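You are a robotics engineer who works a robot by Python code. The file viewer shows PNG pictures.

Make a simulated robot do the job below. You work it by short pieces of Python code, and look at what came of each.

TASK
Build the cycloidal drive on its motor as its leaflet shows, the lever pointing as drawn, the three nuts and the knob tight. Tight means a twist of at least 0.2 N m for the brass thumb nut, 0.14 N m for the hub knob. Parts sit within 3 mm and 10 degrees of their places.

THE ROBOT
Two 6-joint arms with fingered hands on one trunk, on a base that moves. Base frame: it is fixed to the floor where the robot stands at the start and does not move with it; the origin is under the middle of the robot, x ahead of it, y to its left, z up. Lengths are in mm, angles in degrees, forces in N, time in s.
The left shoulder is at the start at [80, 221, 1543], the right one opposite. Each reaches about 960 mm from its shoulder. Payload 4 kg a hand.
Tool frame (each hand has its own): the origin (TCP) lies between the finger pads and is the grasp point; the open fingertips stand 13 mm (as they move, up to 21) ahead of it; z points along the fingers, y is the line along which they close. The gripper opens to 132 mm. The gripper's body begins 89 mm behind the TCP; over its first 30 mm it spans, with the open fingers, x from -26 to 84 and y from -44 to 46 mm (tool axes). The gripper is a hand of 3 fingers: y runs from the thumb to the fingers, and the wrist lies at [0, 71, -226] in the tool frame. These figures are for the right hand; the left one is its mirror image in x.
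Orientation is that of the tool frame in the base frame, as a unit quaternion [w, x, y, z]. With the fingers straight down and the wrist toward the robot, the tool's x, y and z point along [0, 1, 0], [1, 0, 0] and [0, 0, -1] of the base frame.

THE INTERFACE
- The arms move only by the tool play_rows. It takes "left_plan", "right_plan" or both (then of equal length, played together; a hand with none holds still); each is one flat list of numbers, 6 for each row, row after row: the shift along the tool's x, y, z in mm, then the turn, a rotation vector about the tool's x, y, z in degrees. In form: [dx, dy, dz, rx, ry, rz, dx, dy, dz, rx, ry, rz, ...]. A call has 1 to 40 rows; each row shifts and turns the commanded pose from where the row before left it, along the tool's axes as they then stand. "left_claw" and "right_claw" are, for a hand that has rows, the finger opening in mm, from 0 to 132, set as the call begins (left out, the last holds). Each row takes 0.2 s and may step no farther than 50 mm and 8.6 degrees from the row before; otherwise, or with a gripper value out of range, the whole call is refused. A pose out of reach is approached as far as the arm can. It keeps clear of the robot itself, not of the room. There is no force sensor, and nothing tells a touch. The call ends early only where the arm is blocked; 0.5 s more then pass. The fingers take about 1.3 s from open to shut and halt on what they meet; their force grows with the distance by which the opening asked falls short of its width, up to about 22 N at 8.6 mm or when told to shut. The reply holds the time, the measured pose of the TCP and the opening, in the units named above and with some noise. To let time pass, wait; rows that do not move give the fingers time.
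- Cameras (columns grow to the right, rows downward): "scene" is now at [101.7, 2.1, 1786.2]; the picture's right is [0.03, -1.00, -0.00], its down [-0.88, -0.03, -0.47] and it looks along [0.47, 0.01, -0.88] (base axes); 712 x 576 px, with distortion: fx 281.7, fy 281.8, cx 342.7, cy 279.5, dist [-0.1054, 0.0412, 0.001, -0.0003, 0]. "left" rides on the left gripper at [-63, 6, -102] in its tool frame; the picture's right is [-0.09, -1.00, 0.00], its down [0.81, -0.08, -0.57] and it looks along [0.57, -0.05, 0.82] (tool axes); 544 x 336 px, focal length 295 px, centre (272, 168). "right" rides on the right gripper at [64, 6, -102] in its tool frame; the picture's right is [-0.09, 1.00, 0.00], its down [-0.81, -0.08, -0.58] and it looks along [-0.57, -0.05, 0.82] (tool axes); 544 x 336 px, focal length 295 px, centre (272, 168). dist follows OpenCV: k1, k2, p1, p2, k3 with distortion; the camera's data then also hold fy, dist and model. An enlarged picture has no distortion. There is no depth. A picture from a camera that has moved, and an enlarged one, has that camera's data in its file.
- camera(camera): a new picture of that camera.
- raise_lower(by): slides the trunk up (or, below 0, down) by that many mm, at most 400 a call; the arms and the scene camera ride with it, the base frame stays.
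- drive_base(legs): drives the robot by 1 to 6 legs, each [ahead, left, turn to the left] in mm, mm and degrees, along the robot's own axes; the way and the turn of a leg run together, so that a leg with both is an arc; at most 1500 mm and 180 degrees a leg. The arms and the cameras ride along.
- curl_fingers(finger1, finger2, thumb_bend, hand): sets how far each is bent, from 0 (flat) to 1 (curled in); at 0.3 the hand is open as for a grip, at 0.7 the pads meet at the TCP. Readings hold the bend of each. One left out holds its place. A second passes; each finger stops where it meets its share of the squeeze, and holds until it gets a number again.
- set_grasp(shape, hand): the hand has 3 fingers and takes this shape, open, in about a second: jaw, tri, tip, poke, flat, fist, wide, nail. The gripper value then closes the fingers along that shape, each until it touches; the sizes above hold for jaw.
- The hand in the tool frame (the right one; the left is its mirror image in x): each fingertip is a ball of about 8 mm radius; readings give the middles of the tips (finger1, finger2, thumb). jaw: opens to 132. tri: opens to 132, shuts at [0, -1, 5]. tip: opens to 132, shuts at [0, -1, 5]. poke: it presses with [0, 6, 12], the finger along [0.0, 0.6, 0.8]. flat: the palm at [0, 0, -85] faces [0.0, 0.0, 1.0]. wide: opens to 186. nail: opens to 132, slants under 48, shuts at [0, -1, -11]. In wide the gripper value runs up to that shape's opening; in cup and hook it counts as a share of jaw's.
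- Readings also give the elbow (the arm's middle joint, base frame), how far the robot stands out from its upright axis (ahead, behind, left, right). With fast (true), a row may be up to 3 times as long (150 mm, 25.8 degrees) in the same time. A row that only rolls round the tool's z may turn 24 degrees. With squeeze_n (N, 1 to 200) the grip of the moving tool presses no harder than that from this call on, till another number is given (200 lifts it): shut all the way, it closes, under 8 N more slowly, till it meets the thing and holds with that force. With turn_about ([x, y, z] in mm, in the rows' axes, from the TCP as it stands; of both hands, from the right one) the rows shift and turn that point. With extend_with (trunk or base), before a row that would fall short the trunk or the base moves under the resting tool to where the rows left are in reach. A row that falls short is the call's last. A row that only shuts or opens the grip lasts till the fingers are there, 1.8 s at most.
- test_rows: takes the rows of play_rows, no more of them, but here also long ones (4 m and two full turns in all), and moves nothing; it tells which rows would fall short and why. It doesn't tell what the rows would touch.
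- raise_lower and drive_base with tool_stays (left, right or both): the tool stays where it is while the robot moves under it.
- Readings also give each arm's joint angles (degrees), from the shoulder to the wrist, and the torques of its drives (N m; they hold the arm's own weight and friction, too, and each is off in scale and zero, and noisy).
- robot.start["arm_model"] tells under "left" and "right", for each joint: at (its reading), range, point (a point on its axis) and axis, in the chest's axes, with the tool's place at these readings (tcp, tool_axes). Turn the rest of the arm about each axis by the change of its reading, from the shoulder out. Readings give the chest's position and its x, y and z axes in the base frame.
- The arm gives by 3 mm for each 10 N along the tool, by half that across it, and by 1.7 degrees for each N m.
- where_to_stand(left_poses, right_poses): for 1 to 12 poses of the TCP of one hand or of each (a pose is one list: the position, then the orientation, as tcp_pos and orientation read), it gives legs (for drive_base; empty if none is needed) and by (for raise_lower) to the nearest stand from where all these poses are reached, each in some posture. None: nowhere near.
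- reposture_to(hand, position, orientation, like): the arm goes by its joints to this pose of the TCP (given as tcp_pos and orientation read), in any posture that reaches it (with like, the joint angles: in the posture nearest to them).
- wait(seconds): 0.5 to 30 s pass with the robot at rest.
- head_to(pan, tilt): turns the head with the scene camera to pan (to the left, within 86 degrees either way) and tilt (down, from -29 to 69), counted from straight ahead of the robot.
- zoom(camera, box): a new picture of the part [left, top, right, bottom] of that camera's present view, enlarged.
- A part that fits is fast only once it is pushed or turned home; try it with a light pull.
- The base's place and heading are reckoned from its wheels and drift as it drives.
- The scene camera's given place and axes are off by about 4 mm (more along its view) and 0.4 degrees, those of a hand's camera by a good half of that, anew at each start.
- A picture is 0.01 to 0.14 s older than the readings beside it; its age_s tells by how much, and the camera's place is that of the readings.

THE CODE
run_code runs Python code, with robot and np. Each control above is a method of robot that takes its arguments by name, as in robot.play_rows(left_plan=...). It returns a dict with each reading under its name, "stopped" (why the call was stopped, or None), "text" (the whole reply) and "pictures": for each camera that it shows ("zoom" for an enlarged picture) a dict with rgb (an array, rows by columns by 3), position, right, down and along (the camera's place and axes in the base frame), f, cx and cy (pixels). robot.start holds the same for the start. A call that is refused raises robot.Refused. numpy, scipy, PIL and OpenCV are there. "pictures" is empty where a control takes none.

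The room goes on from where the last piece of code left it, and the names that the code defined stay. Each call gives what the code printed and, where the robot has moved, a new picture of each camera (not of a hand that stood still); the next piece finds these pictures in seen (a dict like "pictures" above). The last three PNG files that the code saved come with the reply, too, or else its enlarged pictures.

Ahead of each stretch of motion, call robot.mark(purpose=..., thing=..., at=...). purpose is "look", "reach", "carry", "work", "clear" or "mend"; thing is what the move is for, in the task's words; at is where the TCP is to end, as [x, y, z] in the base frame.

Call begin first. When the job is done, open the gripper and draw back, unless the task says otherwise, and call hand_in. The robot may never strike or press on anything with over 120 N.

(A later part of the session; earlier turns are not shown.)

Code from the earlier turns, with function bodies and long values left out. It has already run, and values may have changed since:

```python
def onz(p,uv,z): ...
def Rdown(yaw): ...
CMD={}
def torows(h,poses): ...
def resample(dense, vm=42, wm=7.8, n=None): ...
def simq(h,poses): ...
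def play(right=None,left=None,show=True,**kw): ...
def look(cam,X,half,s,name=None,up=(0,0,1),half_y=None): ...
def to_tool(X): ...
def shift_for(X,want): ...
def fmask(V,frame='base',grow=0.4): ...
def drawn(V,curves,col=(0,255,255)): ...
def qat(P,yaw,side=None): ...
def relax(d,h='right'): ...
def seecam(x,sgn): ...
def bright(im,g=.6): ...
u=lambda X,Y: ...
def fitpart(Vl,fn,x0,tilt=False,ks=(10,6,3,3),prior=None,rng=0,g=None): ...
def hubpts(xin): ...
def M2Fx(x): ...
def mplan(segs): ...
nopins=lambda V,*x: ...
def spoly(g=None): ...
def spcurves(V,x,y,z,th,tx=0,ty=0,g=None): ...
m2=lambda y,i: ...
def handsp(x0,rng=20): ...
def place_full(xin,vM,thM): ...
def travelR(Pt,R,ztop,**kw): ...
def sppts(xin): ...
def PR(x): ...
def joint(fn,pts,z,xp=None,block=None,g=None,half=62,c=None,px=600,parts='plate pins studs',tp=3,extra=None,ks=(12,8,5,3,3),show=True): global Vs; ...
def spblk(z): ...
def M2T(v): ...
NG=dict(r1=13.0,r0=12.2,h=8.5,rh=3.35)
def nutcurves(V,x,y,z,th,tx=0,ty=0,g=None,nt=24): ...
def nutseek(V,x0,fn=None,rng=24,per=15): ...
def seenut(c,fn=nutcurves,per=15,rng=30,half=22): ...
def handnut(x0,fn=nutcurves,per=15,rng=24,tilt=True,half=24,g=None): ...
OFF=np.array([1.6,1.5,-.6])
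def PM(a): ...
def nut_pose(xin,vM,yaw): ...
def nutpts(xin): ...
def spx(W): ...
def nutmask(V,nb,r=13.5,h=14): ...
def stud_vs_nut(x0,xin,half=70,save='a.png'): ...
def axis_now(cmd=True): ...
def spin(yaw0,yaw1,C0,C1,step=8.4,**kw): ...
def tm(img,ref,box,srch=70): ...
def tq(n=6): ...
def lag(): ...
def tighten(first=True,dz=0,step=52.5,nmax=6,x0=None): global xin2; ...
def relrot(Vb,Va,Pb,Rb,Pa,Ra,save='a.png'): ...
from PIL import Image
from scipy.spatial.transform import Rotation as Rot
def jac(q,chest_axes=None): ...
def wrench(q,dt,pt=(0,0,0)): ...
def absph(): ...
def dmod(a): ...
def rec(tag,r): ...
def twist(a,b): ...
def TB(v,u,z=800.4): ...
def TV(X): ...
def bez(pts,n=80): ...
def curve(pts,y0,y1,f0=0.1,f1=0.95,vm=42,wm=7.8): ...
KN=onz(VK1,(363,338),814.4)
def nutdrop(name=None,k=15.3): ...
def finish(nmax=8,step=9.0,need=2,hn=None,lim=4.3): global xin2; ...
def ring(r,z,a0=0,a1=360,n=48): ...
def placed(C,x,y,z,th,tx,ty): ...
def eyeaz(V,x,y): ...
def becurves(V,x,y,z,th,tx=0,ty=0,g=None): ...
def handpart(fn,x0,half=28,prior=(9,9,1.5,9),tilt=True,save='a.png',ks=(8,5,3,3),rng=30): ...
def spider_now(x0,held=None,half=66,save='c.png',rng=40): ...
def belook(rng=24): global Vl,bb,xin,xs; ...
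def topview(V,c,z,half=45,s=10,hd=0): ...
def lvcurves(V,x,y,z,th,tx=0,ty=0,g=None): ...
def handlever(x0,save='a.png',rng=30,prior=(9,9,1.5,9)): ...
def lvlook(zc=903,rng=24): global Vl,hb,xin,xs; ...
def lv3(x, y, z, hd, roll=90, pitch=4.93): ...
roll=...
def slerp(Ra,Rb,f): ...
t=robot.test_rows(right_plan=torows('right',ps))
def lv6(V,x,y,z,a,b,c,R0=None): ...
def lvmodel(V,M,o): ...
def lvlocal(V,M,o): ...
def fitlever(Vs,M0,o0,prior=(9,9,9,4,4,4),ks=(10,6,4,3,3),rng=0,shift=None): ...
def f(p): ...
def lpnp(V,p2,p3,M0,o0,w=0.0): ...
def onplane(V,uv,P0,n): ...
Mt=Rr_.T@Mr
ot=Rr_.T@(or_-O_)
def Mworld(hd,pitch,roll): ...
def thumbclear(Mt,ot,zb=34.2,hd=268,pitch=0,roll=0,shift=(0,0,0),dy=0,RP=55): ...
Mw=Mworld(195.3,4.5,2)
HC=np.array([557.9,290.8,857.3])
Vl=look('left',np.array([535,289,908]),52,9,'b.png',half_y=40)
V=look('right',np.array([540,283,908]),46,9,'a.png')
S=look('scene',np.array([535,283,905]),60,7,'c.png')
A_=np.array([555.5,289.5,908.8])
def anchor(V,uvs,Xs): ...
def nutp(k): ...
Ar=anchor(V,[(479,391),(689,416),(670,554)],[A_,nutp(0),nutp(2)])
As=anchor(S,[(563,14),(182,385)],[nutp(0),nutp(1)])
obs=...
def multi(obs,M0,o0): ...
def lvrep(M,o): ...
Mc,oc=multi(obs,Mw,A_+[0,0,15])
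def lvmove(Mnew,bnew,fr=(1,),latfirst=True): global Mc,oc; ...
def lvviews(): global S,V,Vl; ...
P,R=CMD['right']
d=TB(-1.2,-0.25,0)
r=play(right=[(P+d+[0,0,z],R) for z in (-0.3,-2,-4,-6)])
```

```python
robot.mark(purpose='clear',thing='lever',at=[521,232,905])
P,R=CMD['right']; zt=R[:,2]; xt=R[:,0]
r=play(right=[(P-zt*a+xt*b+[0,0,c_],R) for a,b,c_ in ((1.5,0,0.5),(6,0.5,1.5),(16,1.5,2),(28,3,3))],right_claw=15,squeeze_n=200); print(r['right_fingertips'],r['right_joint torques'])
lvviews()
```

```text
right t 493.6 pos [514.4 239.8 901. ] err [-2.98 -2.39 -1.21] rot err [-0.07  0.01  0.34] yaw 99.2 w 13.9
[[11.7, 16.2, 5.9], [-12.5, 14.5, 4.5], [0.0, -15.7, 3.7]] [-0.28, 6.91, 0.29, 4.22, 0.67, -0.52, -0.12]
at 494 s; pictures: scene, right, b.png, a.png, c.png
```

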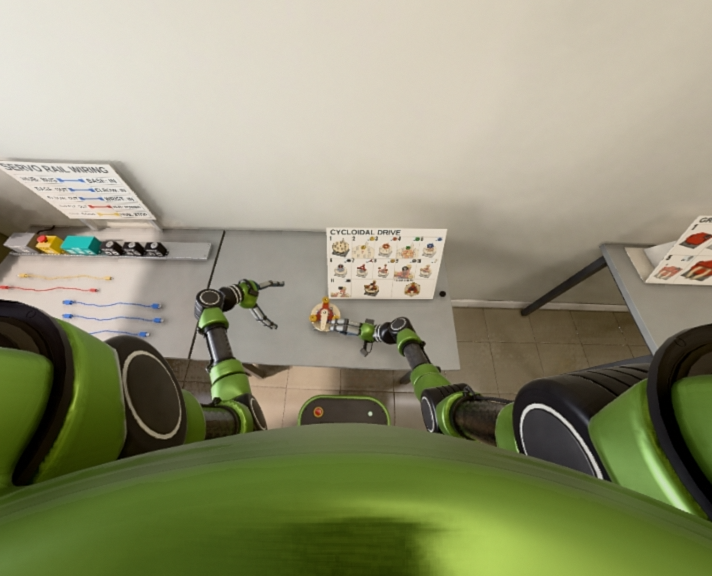

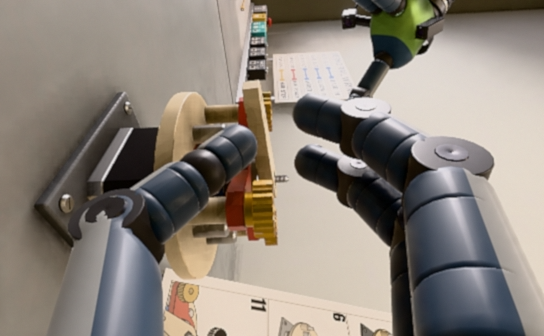

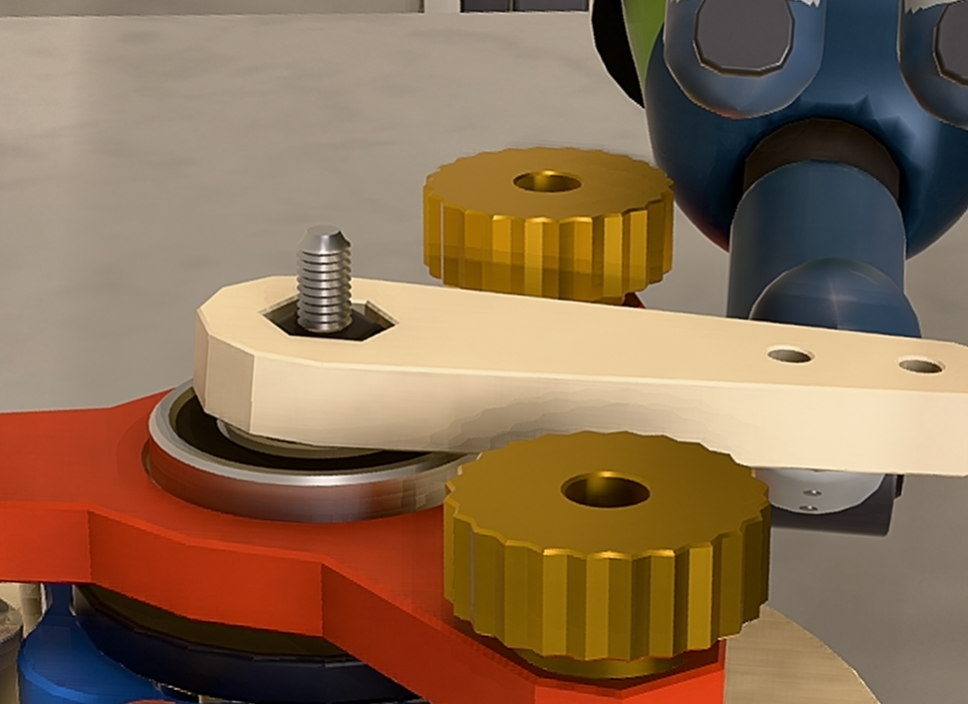

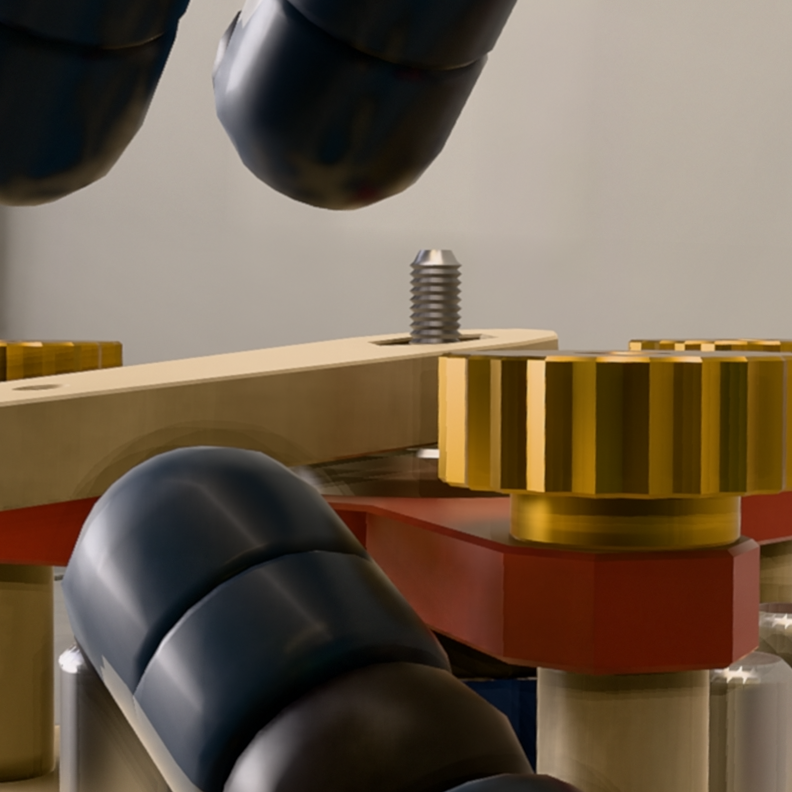

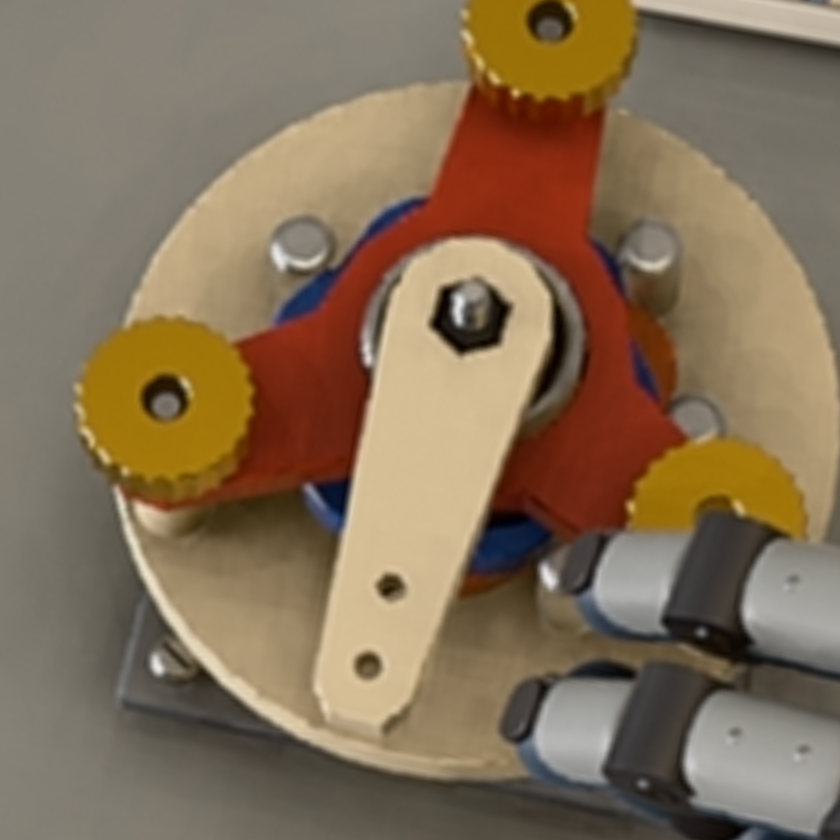

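```python
As=anchor(S,[(548,22),(166,397)],[nutp(0),nutp(1)])
a=onz(As,(470,316),857.3+43.5); b=onz(As,(368,665),857.3+39); print(a,b,np.degrees(np.arctan2(*(b-a)[[1,0]]))%360)
Kt=KN-Rdown(-130)@OFF; print(KN,Kt)
for y in (-130,-145,-160,-168):
    print(y,[qat(Kt+[0,0,dz],y) for dz in (0,30)])
```

```text
shift [[-1.2  5.   0.6]
 [-2.5  5.2  0.4]]
[554.43 290.29 900.8 ] [502.89 277.07 896.3 ] 194.38529345745724
[ 816.57 -121.22  814.4 ] [ 816.31 -119.04  813.8 ]
-130 [(-129, array([ 24.,  41.,   2.,  62., -36.,  74.]), np.float64(18.4)), (-129, array([ 25.,  29.,  30.,  48., -46.,  92.]), np.float64(0.0))]
-145 [(-144, array([ 23.,  35.,  14.,  60., -29.,  91.]), np.float64(3.7)), (-144, array([ 23.,  25.,  38.,  42., -38., 111.]), np.float64(0.0))]
-160 [(-159, array([ 21.,  30.,  22.,  47., -21., 116.]), np.float64(0.0)), (-159, array([ 21.,  22.,  42.,  31., -31., 134.]), np.float64(0.0))]
-168 [(-167, array([ 20.,  28.,  25.,  33., -17., 137.]), np.float64(0.0)), (-167, array([ 20.,  21.,  44.,  21., -27., 150.]), np.float64(0.0))]
at 494 s; pictures: none, as the robot has not moved
```

```python
P,R=CMD['right']; y0=np.degrees(np.arctan2(R[1,0],R[0,0]))-90; y0%=360
dR=Rdown(y0).T@R; rv=Rot.from_matrix(dR).as_rotvec(); print(y0,np.degrees(rv))
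yaw=-158; Pn=Kt+[2.0,1.5,31]-Rdown(yaw)@np.array([0,1.6,0])
B=bez([P,P+TB(-3,-70,12),TB(620,-80,960),TB(640,-330,900),TB(690,-385,880),Pn+TB(0,-8,25),Pn],160)
s=np.r_[0,np.cumsum(np.linalg.norm(np.diff(B,axis=0),axis=1))]; s/=s[-1]
ga=np.clip((s-0.04)/0.45,0,1); ga=ga*ga*(3-2*ga); gy=np.clip((s-0.08)/0.8,0,1)
dense=[(p,Rdown(y0+(yaw-y0)*k)@Rot.from_rotvec(rv*(1-a_)).as_matrix()) for p,k,a_ in zip(B,gy,ga)]
o=simq('right',dense[::8]); print(np.round(o,0))
```

```text
98.89490388086642 [-90.73  -2.1   -2.12]
[[  -9.    2.   50.   65.  -54. -116.    0.]
 [  -4.    1.   52.   63.  -57. -117.    0.]
 [  -1.   -4.   62.   57.  -58. -109.    0.]
 [  -5.  -16.   81.   39.  -47.  -77.    0.]
 [ -17.  -20.   95.    7.  -56.  -25.    0.]
 [ -21.  -12.   97.   -1.  -87.    6.    0.]
 [ -14.   -0.   88.    8. -109.   24.    0.]
 [  -2.    8.   76.   23. -114.   40.    0.]
 [   7.    9.   75.   32. -108.   55.    0.]
 [  13.    8.   75.   37.  -97.   70.    0.]
 [  18.    7.   75.   40.  -86.   83.    0.]
 [  21.    6.   75.   40.  -74.   96.    0.]
 [  23.    7.   73.   38.  -62.  108.    0.]
 [  23.    8.   70.   34.  -53.  121.    0.]
 [  23.   10.   67.   28.  -44.  135.    0.]
 [  23.   12.   62.   27.  -41.  138.    0.]
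 [  23.   15.   57.   28.  -39.  136.    0.]
 [  23.   18.   53.   29.  -37.  135.    0.]
 [  22.   20.   48.   30.  -35.  134.    0.]
 [  22.   22.   44.   31.  -33.  132.    0.]]
at 494 s; pictures: none, as the robot has not moved
```

```python
ps=resample(relax(dense),vm=42,wm=12); print(len(ps))
mn=1e9
for p,Rr in ps:
    pts=np.array([(12,29,5),(-12,29,5),(0,-29,4),(12,55,-45),(-12,55,-45),(0,-52,-42),(84,0,-102),(-26,46,-89),(-26,-44,-89),(0,71,-226)])@Rr.T+p
    dm=min(np.hypot(*(q[:2]-HC[:2]))-60 if q[2]<925 else 99 for q in pts)
    T=np.array([TV(q) for q in pts]); dl=min(np.hypot(max(-314-q[1],0),(q[0]-723)*-0.873+(q[2]-800)*0.488) for q in T)
    print(TV(p).round(0),'motor',round(dm),'leaflet',round(dl),'low',round(T[:,2].min()))
t=robot.test_rows(right_plan=torows('right',ps)); print(t['text'][:200])
```

```text
tilt up to 2.3
Traceback (most recent call last):
  File "code219", line 2, in <module>
    ps=resample(relax(dense),vm=42,wm=12); print(len(ps))
  File "code12", line 27, in resample
    for (p,r),(p2,r2) in zip(dense[:-1],dense[1:]): c.append(c[-1]+max(np.linalg.norm(p2-p)/vm,np.linalg.norm(rv(r.T@r2))/wm,1e-9))
                                                                                                              ~~^^^^^^^^
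TypeError: 'numpy.ndarray' object is not callable
at 494 s; pictures: none, as the robot has not moved
```

```python
rv=lambda M: np.degrees(Rot.from_matrix(M).as_rotvec())
import inspect
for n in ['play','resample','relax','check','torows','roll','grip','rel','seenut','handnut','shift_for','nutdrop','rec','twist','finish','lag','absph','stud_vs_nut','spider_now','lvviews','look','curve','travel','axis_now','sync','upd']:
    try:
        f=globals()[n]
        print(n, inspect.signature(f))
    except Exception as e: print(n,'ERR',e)
print(CMD)
print(len(dense), dense[0], dense[-1])
ps=resample(relax(dense),vm=42,wm=12)
print(len(ps))
for p,R in ps: print(np.round(p,1), np.round(TV(p),0), np.round(R[:,2],2))
```

```text
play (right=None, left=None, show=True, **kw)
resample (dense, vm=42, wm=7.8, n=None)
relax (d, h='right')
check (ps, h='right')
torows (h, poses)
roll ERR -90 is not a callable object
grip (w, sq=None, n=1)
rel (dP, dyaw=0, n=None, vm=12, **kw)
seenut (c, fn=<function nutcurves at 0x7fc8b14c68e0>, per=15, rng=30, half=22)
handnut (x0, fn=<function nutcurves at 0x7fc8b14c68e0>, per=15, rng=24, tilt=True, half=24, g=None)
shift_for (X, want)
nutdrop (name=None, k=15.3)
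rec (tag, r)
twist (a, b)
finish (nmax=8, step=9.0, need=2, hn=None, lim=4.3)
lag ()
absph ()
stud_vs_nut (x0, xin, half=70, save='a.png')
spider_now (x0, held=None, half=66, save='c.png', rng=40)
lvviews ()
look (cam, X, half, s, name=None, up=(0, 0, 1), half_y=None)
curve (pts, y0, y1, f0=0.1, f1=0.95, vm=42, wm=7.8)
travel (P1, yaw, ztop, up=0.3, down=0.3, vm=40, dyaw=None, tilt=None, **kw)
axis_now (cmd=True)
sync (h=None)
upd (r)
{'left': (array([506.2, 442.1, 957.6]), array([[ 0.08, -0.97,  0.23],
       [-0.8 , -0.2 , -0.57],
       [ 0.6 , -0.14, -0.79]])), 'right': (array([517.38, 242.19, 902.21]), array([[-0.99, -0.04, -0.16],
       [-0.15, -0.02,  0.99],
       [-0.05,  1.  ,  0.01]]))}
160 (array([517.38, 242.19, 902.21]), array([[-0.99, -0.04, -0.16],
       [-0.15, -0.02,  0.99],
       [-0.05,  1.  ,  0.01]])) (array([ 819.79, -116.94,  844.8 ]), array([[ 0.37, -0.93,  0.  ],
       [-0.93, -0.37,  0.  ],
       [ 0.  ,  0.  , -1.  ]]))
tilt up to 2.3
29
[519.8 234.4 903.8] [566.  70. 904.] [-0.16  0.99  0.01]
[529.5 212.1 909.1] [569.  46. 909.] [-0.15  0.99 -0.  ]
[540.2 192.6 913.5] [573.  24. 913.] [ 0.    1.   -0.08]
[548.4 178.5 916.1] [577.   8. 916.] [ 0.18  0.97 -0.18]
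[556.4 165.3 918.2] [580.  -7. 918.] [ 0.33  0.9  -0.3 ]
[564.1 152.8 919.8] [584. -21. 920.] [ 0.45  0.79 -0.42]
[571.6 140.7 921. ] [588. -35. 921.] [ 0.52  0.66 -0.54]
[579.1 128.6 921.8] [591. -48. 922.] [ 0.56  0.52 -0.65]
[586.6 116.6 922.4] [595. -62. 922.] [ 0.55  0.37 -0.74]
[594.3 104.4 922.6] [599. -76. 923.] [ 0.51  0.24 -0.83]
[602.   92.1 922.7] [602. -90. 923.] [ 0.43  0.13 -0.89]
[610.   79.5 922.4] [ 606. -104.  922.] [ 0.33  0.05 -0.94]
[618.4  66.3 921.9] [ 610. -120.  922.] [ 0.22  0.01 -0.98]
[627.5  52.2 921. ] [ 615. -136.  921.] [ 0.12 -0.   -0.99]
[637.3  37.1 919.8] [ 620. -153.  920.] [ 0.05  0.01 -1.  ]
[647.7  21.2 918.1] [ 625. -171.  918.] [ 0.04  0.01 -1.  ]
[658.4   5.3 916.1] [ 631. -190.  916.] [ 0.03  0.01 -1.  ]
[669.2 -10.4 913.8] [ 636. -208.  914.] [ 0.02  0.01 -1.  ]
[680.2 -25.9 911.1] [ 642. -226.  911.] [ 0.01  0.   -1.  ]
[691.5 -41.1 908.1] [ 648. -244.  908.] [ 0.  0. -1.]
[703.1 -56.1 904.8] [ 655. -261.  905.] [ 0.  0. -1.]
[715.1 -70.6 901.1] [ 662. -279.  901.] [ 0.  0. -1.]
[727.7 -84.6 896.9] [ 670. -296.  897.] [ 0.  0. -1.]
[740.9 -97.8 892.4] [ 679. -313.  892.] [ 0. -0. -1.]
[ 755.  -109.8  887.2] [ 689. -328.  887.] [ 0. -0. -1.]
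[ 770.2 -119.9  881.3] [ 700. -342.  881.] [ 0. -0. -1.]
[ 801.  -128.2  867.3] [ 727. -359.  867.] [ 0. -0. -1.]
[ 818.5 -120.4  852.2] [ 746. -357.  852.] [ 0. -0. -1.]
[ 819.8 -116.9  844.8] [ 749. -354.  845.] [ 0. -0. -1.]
at 494 s; pictures: none, as the robot has not moved
```

```python
import gc, types, linecache
fs=[o for o in gc.get_objects() if isinstance(o,types.FunctionType) and o.__name__=='roll' and o.__globals__ is globals()]
print(fs)
```

```text
[]
at 494 s; pictures: none, as the robot has not moved
```

```python
import re
hits=[]
for k,v in linecache.cache.items():
    if len(v)>=3 and k.startswith('<'):
        src=''.join(v[2])
        if 'def roll(' in src and 'linecache' not in src:
            i=src.index('def roll('); hits.append((k,src[i:i+1300]))
print(play.__code__.co_filename, len(hits))
for k,s in hits[-1:]: print(k); print(s)
```

```text
code14 0
at 494 s; pictures: none, as the robot has not moved
```

```python
hits=[]
for k,v in list(linecache.cache.items()):
    if len(v)>=3 and k.startswith('code'):
        src=''.join(v[2])
        if 'def roll(' in src and 'linecache' not in src:
            i=src.index('def roll('); hits.append((k,src[i:i+1300]))
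print([k for k,s in hits])
for k,s in hits[-1:]: print(k); print(s)
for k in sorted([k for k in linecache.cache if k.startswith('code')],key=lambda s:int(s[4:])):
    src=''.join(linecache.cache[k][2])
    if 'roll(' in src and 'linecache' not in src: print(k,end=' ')
```

```text
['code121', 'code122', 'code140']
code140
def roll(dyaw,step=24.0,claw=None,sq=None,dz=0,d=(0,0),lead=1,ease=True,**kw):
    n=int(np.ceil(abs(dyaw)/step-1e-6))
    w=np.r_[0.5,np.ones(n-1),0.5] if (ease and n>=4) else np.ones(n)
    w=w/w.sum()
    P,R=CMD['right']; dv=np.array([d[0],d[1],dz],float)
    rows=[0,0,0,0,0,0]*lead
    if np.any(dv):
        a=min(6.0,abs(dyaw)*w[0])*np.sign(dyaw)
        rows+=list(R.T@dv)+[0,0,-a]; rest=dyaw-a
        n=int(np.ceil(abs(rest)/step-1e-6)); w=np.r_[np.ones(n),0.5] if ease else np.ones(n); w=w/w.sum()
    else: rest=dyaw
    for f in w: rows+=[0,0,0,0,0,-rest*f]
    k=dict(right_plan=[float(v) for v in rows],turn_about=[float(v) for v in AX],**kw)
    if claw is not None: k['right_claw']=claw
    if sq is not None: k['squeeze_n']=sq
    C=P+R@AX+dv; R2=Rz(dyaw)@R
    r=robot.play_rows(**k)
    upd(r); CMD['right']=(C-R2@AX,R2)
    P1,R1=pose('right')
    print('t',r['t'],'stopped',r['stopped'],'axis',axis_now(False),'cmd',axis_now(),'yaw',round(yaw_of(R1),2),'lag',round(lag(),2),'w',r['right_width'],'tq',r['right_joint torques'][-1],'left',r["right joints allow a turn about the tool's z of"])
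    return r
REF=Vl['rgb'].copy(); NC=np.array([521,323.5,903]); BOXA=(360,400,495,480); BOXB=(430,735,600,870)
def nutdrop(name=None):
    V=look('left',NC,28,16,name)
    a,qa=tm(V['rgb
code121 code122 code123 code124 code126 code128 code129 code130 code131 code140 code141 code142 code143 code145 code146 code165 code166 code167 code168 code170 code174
at 494 s; pictures: none, as the robot has not moved
```

```python
src=hits[-1][1]; exec(src[:src.index('REF=Vl')])
print(roll)
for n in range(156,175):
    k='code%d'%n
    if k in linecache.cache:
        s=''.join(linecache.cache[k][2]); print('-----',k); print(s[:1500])
```

```text
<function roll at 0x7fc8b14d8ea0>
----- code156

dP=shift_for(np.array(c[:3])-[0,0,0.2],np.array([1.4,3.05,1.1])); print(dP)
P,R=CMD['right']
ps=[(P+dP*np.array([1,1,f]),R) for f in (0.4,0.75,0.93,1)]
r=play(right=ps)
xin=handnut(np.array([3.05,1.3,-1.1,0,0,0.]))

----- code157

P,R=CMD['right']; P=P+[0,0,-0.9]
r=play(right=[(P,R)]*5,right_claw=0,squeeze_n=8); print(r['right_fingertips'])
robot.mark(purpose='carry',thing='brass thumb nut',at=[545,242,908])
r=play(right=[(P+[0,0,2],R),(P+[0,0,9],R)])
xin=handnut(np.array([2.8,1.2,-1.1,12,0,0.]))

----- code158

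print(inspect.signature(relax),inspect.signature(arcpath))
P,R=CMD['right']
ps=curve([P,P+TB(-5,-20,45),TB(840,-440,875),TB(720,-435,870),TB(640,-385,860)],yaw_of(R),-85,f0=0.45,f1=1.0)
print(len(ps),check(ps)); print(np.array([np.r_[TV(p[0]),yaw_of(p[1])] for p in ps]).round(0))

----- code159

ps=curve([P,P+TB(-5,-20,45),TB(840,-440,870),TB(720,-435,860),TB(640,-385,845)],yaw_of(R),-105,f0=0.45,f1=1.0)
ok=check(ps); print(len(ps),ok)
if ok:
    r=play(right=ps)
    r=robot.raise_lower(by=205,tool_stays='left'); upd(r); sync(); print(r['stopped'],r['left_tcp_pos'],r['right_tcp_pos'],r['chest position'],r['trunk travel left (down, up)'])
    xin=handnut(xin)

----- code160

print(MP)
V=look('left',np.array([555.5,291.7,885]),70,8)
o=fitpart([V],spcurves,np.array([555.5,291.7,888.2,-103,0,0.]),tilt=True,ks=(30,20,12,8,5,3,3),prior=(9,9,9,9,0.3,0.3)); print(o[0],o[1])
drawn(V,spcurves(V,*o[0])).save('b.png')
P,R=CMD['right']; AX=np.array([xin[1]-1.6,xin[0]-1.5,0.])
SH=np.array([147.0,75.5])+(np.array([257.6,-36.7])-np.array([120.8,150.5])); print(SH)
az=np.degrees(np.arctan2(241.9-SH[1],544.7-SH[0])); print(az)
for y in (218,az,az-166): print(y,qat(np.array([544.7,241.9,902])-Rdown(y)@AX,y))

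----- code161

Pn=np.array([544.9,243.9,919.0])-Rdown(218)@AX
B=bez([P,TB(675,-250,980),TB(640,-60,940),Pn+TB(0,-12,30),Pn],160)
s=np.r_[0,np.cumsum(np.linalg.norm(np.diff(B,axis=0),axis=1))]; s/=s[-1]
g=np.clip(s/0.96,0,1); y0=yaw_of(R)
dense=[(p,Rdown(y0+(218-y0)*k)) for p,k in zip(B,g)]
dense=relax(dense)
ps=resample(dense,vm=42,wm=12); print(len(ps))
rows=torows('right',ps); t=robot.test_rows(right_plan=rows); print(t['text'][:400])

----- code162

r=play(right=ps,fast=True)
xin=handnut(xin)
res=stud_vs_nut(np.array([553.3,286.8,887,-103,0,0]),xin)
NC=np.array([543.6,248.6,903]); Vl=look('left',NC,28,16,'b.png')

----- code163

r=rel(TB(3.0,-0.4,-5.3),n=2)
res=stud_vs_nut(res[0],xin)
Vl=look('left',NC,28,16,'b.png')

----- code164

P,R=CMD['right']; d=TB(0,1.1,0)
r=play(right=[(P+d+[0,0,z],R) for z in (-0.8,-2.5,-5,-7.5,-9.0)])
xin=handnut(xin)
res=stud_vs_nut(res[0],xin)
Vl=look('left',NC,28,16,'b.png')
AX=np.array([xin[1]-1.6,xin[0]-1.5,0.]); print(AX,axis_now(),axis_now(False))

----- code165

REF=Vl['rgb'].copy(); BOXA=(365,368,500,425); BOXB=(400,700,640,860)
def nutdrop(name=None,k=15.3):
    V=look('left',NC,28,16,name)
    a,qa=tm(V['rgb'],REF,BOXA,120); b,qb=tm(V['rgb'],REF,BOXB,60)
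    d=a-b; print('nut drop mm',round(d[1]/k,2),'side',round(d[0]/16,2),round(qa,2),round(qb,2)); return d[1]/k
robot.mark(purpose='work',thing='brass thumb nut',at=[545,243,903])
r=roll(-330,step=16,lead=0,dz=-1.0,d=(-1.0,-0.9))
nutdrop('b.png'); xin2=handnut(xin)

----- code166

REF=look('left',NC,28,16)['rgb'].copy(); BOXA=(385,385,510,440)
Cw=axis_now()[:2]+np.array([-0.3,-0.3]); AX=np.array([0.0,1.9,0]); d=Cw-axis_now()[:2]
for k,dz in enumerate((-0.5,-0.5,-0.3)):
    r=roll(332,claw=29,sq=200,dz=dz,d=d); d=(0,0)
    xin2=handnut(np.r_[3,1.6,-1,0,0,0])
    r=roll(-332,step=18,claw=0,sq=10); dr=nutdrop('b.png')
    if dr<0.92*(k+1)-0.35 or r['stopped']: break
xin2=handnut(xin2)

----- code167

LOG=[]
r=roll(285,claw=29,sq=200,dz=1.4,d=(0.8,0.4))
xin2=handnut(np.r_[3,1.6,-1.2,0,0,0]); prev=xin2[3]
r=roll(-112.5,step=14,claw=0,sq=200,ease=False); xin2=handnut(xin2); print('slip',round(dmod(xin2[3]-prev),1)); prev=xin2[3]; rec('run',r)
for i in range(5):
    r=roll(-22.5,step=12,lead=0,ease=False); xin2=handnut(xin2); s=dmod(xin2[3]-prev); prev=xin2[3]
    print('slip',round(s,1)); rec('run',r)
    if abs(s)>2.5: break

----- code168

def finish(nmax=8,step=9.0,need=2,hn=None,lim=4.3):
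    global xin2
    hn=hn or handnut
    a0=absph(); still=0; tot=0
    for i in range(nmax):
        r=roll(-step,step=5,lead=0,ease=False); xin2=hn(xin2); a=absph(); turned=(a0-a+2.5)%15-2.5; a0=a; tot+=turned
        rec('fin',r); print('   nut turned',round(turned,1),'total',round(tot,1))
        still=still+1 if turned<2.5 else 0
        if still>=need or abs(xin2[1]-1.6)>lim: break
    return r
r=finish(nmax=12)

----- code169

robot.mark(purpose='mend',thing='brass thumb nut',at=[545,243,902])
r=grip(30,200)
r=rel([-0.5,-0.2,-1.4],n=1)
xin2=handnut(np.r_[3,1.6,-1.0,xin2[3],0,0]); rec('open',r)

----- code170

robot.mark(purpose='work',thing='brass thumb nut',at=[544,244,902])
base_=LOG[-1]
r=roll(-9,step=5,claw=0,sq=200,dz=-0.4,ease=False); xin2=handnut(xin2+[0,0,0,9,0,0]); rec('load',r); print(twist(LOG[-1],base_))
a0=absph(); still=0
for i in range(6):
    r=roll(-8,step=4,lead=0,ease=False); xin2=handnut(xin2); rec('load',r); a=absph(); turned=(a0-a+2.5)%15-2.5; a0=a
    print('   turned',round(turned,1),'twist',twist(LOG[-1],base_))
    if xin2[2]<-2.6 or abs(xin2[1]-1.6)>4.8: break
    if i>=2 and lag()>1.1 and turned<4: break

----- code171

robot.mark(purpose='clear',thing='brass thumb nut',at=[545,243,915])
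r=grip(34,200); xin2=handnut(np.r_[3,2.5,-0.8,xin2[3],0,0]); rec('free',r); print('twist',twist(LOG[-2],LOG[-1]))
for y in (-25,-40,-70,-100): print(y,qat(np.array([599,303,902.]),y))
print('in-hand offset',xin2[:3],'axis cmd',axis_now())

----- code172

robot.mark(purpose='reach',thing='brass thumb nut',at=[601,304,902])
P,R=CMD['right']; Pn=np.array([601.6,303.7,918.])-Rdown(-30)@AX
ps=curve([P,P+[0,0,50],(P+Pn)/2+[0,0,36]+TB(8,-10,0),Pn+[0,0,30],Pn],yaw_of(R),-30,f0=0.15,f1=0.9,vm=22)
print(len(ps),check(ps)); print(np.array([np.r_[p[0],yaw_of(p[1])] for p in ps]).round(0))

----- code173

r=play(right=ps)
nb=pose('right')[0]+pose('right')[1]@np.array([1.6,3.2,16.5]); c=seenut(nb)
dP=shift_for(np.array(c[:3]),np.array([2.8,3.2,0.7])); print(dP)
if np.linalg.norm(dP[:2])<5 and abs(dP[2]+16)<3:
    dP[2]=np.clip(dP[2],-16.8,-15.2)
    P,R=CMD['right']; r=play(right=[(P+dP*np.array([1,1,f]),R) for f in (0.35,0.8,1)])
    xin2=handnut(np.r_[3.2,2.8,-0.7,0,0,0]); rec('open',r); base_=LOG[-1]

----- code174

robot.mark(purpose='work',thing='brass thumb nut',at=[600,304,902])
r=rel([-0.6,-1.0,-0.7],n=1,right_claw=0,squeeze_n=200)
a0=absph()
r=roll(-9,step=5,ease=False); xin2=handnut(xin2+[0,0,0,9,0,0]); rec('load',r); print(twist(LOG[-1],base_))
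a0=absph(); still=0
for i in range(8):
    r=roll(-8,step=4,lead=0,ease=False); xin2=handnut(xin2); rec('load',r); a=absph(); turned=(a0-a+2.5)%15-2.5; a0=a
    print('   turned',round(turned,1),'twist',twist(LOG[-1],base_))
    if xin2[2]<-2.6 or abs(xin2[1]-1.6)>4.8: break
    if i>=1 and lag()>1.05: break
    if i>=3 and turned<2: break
at 494 s; pictures: none, as the robot has not moved
```

```python
names=set()
for k,v in list(linecache.cache.items()):
    if k.startswith('code'):
        names|=set(re.findall(r'^def (\w+)\(',''.join(v[2]),flags=re.M))
print([n for n in sorted(names) if not callable(globals().get(n))])
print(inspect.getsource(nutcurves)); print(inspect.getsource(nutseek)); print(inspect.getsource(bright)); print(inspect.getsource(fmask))
t=robot.test_rows(right_plan=torows('right',ps)); print(t['text'][:600])
print(KN,Kt)
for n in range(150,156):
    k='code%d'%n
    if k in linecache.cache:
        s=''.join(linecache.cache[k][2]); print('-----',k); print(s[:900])
r_=robot.camera(camera='scene'); Image.fromarray(r_['pictures']['scene']['rgb']).resize((1424,1152)).save('a.png')
```

```text
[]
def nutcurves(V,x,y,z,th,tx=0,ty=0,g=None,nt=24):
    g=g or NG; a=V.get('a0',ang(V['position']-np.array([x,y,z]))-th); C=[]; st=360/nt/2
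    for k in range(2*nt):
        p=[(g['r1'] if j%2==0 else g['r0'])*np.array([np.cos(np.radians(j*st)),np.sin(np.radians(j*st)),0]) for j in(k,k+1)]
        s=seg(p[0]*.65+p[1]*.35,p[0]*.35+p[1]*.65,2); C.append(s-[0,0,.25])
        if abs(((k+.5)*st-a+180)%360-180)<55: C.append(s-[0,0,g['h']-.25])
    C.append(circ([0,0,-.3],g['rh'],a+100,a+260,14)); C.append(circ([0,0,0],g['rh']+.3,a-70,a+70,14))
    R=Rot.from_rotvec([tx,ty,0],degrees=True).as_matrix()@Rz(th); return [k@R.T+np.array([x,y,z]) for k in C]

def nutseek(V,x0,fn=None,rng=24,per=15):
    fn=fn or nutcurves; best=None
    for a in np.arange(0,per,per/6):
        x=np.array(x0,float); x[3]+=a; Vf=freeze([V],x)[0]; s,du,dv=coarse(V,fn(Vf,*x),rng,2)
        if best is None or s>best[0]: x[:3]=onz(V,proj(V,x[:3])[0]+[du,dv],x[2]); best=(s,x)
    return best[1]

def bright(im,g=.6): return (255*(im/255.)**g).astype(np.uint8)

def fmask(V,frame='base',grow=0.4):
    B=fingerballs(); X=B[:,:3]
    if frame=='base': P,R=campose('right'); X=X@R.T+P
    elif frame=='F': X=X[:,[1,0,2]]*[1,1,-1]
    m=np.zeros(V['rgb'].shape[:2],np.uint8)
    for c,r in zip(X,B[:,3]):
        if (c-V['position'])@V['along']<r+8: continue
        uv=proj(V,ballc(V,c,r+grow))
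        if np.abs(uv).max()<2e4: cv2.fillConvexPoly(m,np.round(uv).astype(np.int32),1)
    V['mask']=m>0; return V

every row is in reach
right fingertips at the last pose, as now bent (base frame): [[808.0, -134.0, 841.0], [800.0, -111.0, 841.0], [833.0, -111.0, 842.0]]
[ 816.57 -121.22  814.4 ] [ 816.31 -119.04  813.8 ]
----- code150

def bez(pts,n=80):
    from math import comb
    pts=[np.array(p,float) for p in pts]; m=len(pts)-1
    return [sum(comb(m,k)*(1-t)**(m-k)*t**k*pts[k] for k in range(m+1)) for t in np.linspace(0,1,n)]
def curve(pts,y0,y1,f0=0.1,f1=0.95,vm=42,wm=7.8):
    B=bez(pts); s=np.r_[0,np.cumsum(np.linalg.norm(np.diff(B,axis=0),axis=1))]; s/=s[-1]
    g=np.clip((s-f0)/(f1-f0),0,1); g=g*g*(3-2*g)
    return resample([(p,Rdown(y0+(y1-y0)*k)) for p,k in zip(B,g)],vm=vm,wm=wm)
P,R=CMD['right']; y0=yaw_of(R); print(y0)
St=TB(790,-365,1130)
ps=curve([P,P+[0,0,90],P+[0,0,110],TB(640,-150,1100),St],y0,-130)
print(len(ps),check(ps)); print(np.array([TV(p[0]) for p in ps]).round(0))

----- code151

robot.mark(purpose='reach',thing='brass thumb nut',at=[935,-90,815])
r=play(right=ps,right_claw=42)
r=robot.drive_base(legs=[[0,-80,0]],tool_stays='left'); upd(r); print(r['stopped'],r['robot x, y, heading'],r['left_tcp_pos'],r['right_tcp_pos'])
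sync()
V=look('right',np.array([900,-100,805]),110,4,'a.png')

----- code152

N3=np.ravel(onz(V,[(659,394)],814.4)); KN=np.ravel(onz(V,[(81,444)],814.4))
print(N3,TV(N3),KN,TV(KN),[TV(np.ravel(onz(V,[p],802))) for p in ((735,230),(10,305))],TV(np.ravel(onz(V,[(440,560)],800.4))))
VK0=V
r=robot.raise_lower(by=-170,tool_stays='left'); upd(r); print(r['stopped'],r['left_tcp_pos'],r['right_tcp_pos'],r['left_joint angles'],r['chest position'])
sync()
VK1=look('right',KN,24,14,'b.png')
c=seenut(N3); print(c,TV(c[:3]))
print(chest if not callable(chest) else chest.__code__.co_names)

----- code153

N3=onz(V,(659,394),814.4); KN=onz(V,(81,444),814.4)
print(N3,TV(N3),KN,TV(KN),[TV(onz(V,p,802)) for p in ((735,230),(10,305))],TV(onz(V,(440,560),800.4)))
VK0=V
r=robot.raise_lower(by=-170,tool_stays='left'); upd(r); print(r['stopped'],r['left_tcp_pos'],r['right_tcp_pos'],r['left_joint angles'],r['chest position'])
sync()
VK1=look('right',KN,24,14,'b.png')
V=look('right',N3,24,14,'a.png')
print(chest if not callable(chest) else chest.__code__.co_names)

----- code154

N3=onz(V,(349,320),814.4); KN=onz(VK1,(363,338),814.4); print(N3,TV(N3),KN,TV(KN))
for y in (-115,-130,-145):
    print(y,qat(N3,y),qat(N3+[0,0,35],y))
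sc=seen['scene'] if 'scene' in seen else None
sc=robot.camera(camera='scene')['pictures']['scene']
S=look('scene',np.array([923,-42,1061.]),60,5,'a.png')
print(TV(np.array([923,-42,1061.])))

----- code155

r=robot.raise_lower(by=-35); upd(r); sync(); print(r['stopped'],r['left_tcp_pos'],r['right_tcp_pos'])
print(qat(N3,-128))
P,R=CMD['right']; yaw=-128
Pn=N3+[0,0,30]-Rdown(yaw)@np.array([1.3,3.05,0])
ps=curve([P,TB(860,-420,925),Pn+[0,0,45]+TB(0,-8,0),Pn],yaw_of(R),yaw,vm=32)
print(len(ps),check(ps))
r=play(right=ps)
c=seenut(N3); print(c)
at 494 s; pictures: scene, a.png
```

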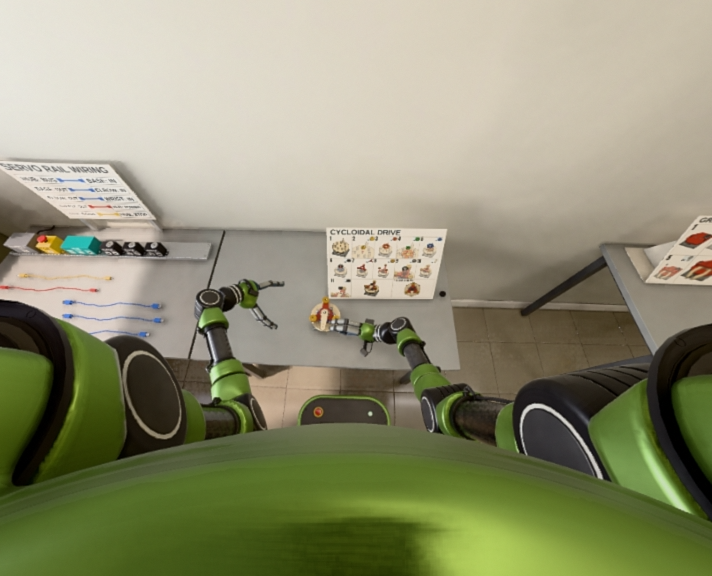

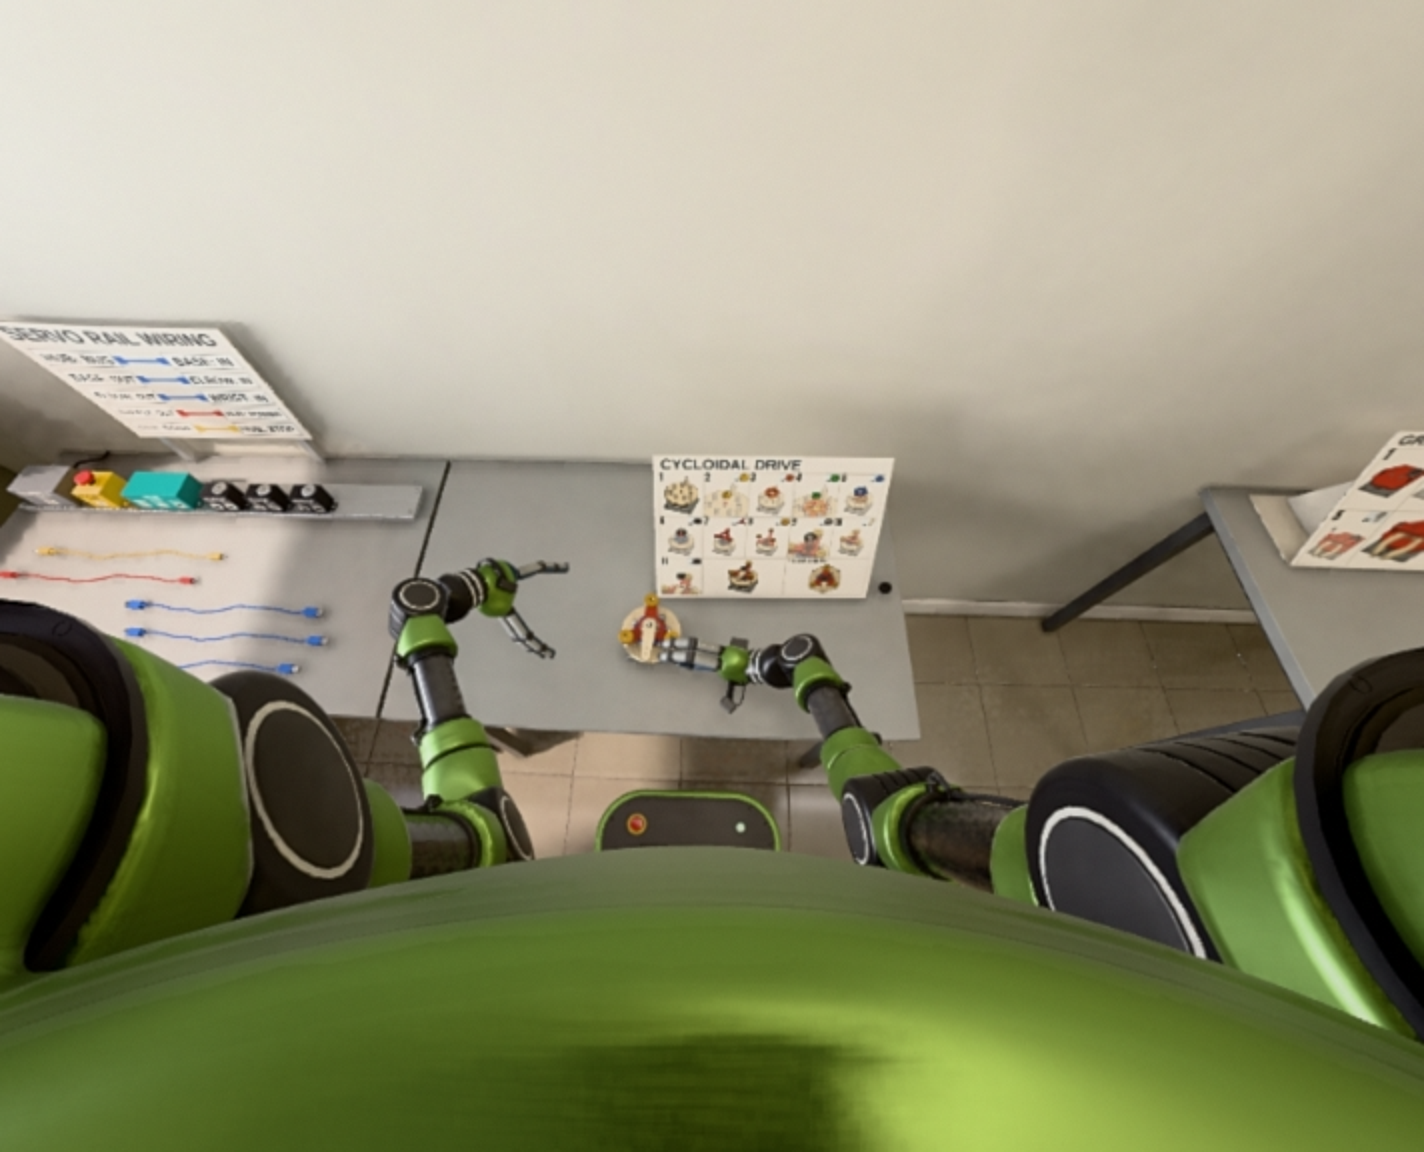

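```python
def handpts(w=42):
    pts=[]
    for z in np.linspace(-138,13,16):
        hw=46 if z<-40 else 20+w/2+ (13-z)*0.3
        for x in (-28,0,28):
            for y in (-hw,0,hw): pts.append([x,y,z])
    for z in np.linspace(-120,-85,3):
        for y in (-25,30): pts.append([84,y,z])
    for t in np.linspace(0,1,6):
        c=np.array([0,0,-138])*(1-t)+np.array([0,71,-226])*t
        for a in np.arange(0,360,45): pts.append(c+[42*np.cos(np.radians(a)),42*np.sin(np.radians(a)),0])
    return np.array(pts)
Lf=np.array([TB(723+146*t,u,800+261*t) for t in np.linspace(0,1,60) for u in np.linspace(-314,40,90)])
from scipy.spatial import cKDTree
kt=cKDTree(Lf); HP=handpts()
print([int(kt.query(HP@R.T+p)[0].min()) for p,R in ps])
p,R=ps[-1]; print(kt.query(HP@R.T+p-[0,0,31])[0].min())
print([int((HP@R.T+p)[:,2].min()) for p,R in ps])
```

```text
[140, 140, 139, 138, 140, 144, 150, 146, 140, 135, 131, 121, 112, 105, 99, 96, 93, 92, 92, 81, 68, 55, 44, 34, 32, 21, 12, 11, 8]
8.685763828288833
[845, 851, 859, 866, 874, 876, 878, 881, 884, 888, 892, 896, 899, 902, 904, 903, 901, 899, 897, 894, 891, 888, 883, 879, 874, 868, 854, 839, 831]
at 494 s; pictures: none, as the robot has not moved
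```

```python
robot.mark(purpose='reach',thing='hub knob',at=[819,-117,815])
r=play(right=ps,right_claw=42,squeeze_n=200,fast=True)
V=look('right',KN-[0,0,4],30,12); Image.fromarray(bright(V['rgb'],.5)).save('b.png')
```

```text
right t 501.0 pos [ 818.4 -115.6  845.7] err [-1.39  1.34  0.9 ] rot err [-0.19  0.13  0.33] yaw -157.7 w 41.6
at 501 s; pictures: scene, right, b.png
```

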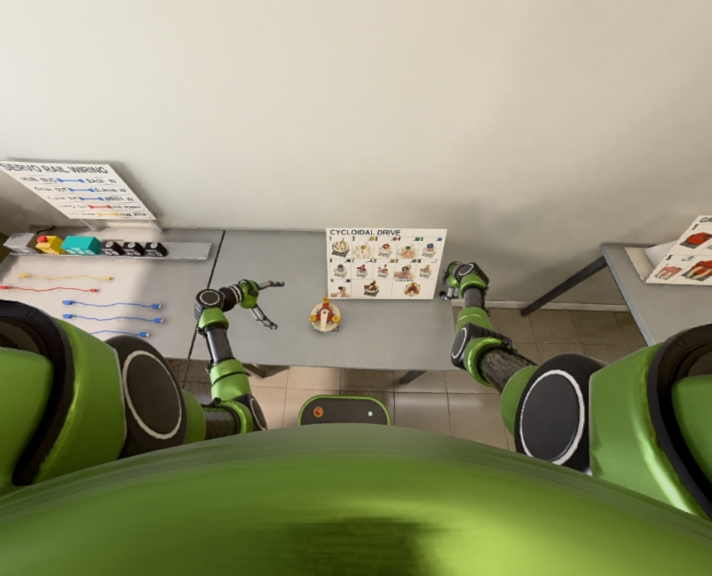

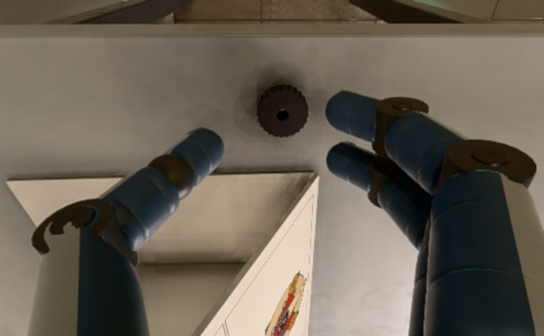

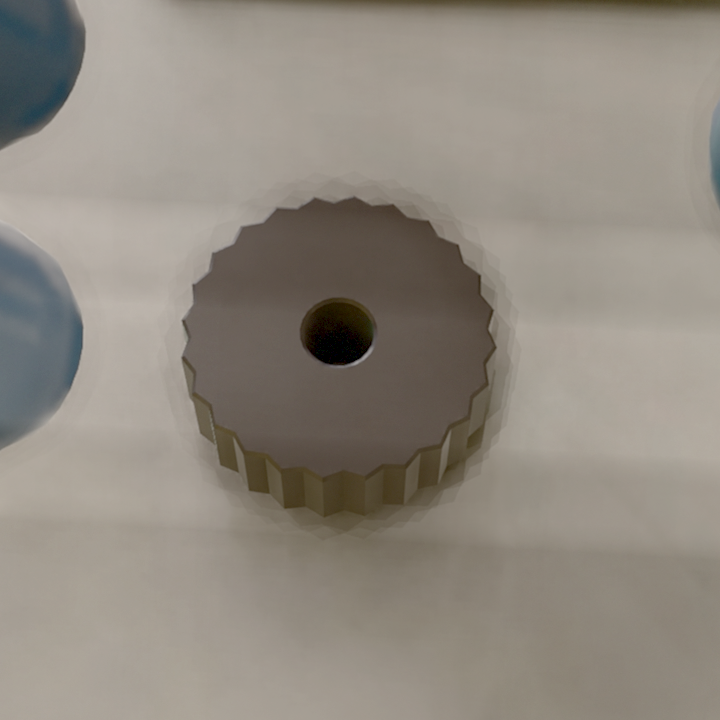

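```python
print(NG)
KG=dict(NG); KG['rh']=2.8
def knobcurves(V,x,y,z,th,tx=0,ty=0): return nutcurves(V,x,y,z,th,tx,ty,g=KG)
V=fmask(look('right',KN-[0,0,4],22,14)); V['rgb']=bright(V['rgb'],.5)
x0=nutseek(V,np.r_[KN,0],knobcurves,30,15); x,q,m=fitpart([V],knobcurves,x0,ks=(8,5,3,3),prior=[9,9,.6,9]); print(x,q,to_tool(x[:3])); drawn(V,m(x,0)).save('a.png')
x2,q,m=fitpart([V],knobcurves,x,ks=(5,3,3),prior=[9,9,9,9]); print(x2,q,to_tool(x2[:3]))
c=x; print(shift_for(np.array(c[:3])-[0,0,0.2],np.array([1.4,3.05,1.1])))
```

```text
{'r1': 12.8, 'r0': 12.1, 'h': 9.2, 'rh': 3.25}
[ 814.86 -121.62  815.43    0.15] (0.64, 122, 152) [ 1.73  5.49 30.77]
[ 814.86 -121.63  815.45    0.14] (0.67, 122, 152) [ 1.74  5.49 30.75]
[ -2.14  -1.44 -29.86]
at 501 s; pictures: a.png
```

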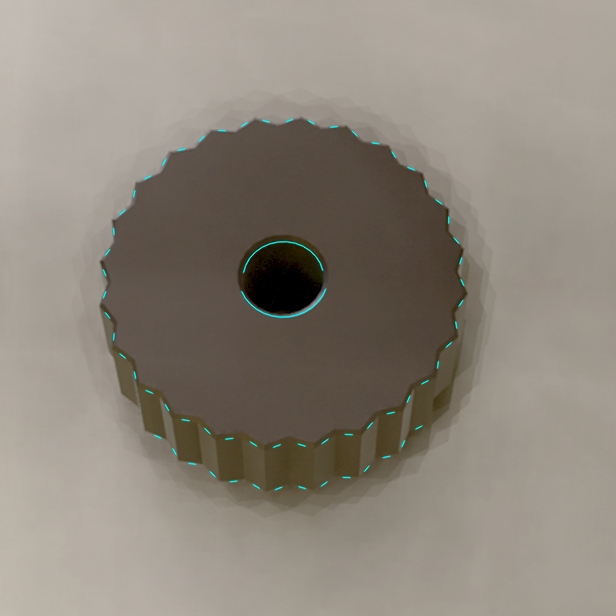

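```python
dP=shift_for(np.array(c[:3])-[0,0,0.2],np.array([1.4,3.05,1.1])); print(dP)
P,R=CMD['right']
ps=[(P+dP*np.array([1,1,f]),R) for f in (0.4,0.75,0.93,1)]
r=play(right=ps)
def handknob(x0,**k): return handnut(x0,g=.5,**k)
xin=handknob(np.array([3.05,1.3,-1.1,0,0,0.]))
```

```text
[ -2.14  -1.44 -29.86]
right t 502.2 pos [ 817.2 -118.1  815.6] err [-0.46  0.28  0.66] rot err [-0.19  0.13  0.33] yaw -157.7 w 41.6
in hand [ 3.01  1.05 -1.58  7.79  1.4  -0.34] (0.43, 120, 154)
at 502 s; pictures: scene, right, a.png
```

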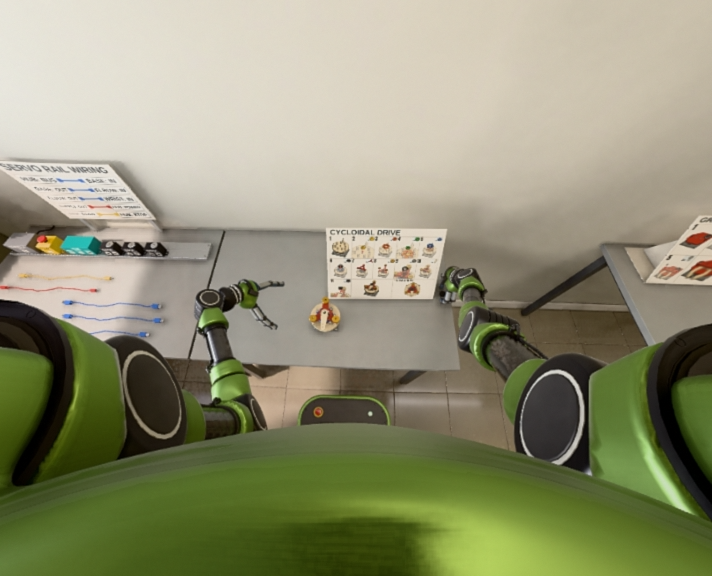

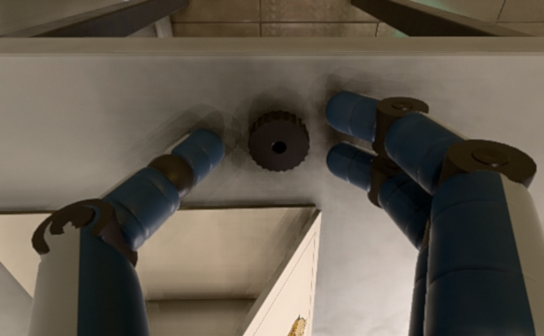

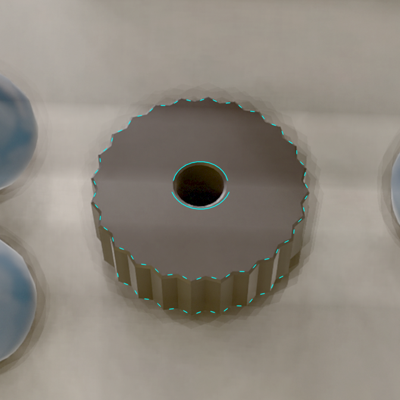

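```python
KG['rh']=2.95
def handknob(x0,**k): return handnut(x0,fn=knobcurves,g=.5,**k)
P,R=CMD['right']; P=P+[0,0,-0.5]
r=play(right=[(P,R)]*5,right_claw=0,squeeze_n=8); print(r['right_fingertips'])
robot.mark(purpose='carry',thing='hub knob',at=[558,291,918])
r=play(right=[(P+[0,0,2],R),(P+[0,0,9],R)])
xin=handknob(np.array([2.8,1.2,-1.1,8,0,0.]))
```

```text
right t 504.4 pos [ 817.  -117.9  815.5] err [-0.66  0.48  1.06] rot err [-0.19  0.13  0.33] yaw -157.7 w 17.8
[[12.9, 16.6, 4.7], [-11.9, 20.0, 5.0], [-0.8, -16.1, 4.3]]
right t 505.4 pos [ 816.1 -116.2  824. ] err [-1.56  2.18  0.56] rot err [-0.19  0.13  0.33] yaw -157.7 w 17.8
in hand [ 4.84  0.88 -0.56  8.76  3.46  0.96] (0.56, 76, 102)
at 505 s; pictures: scene, right, a.png
```

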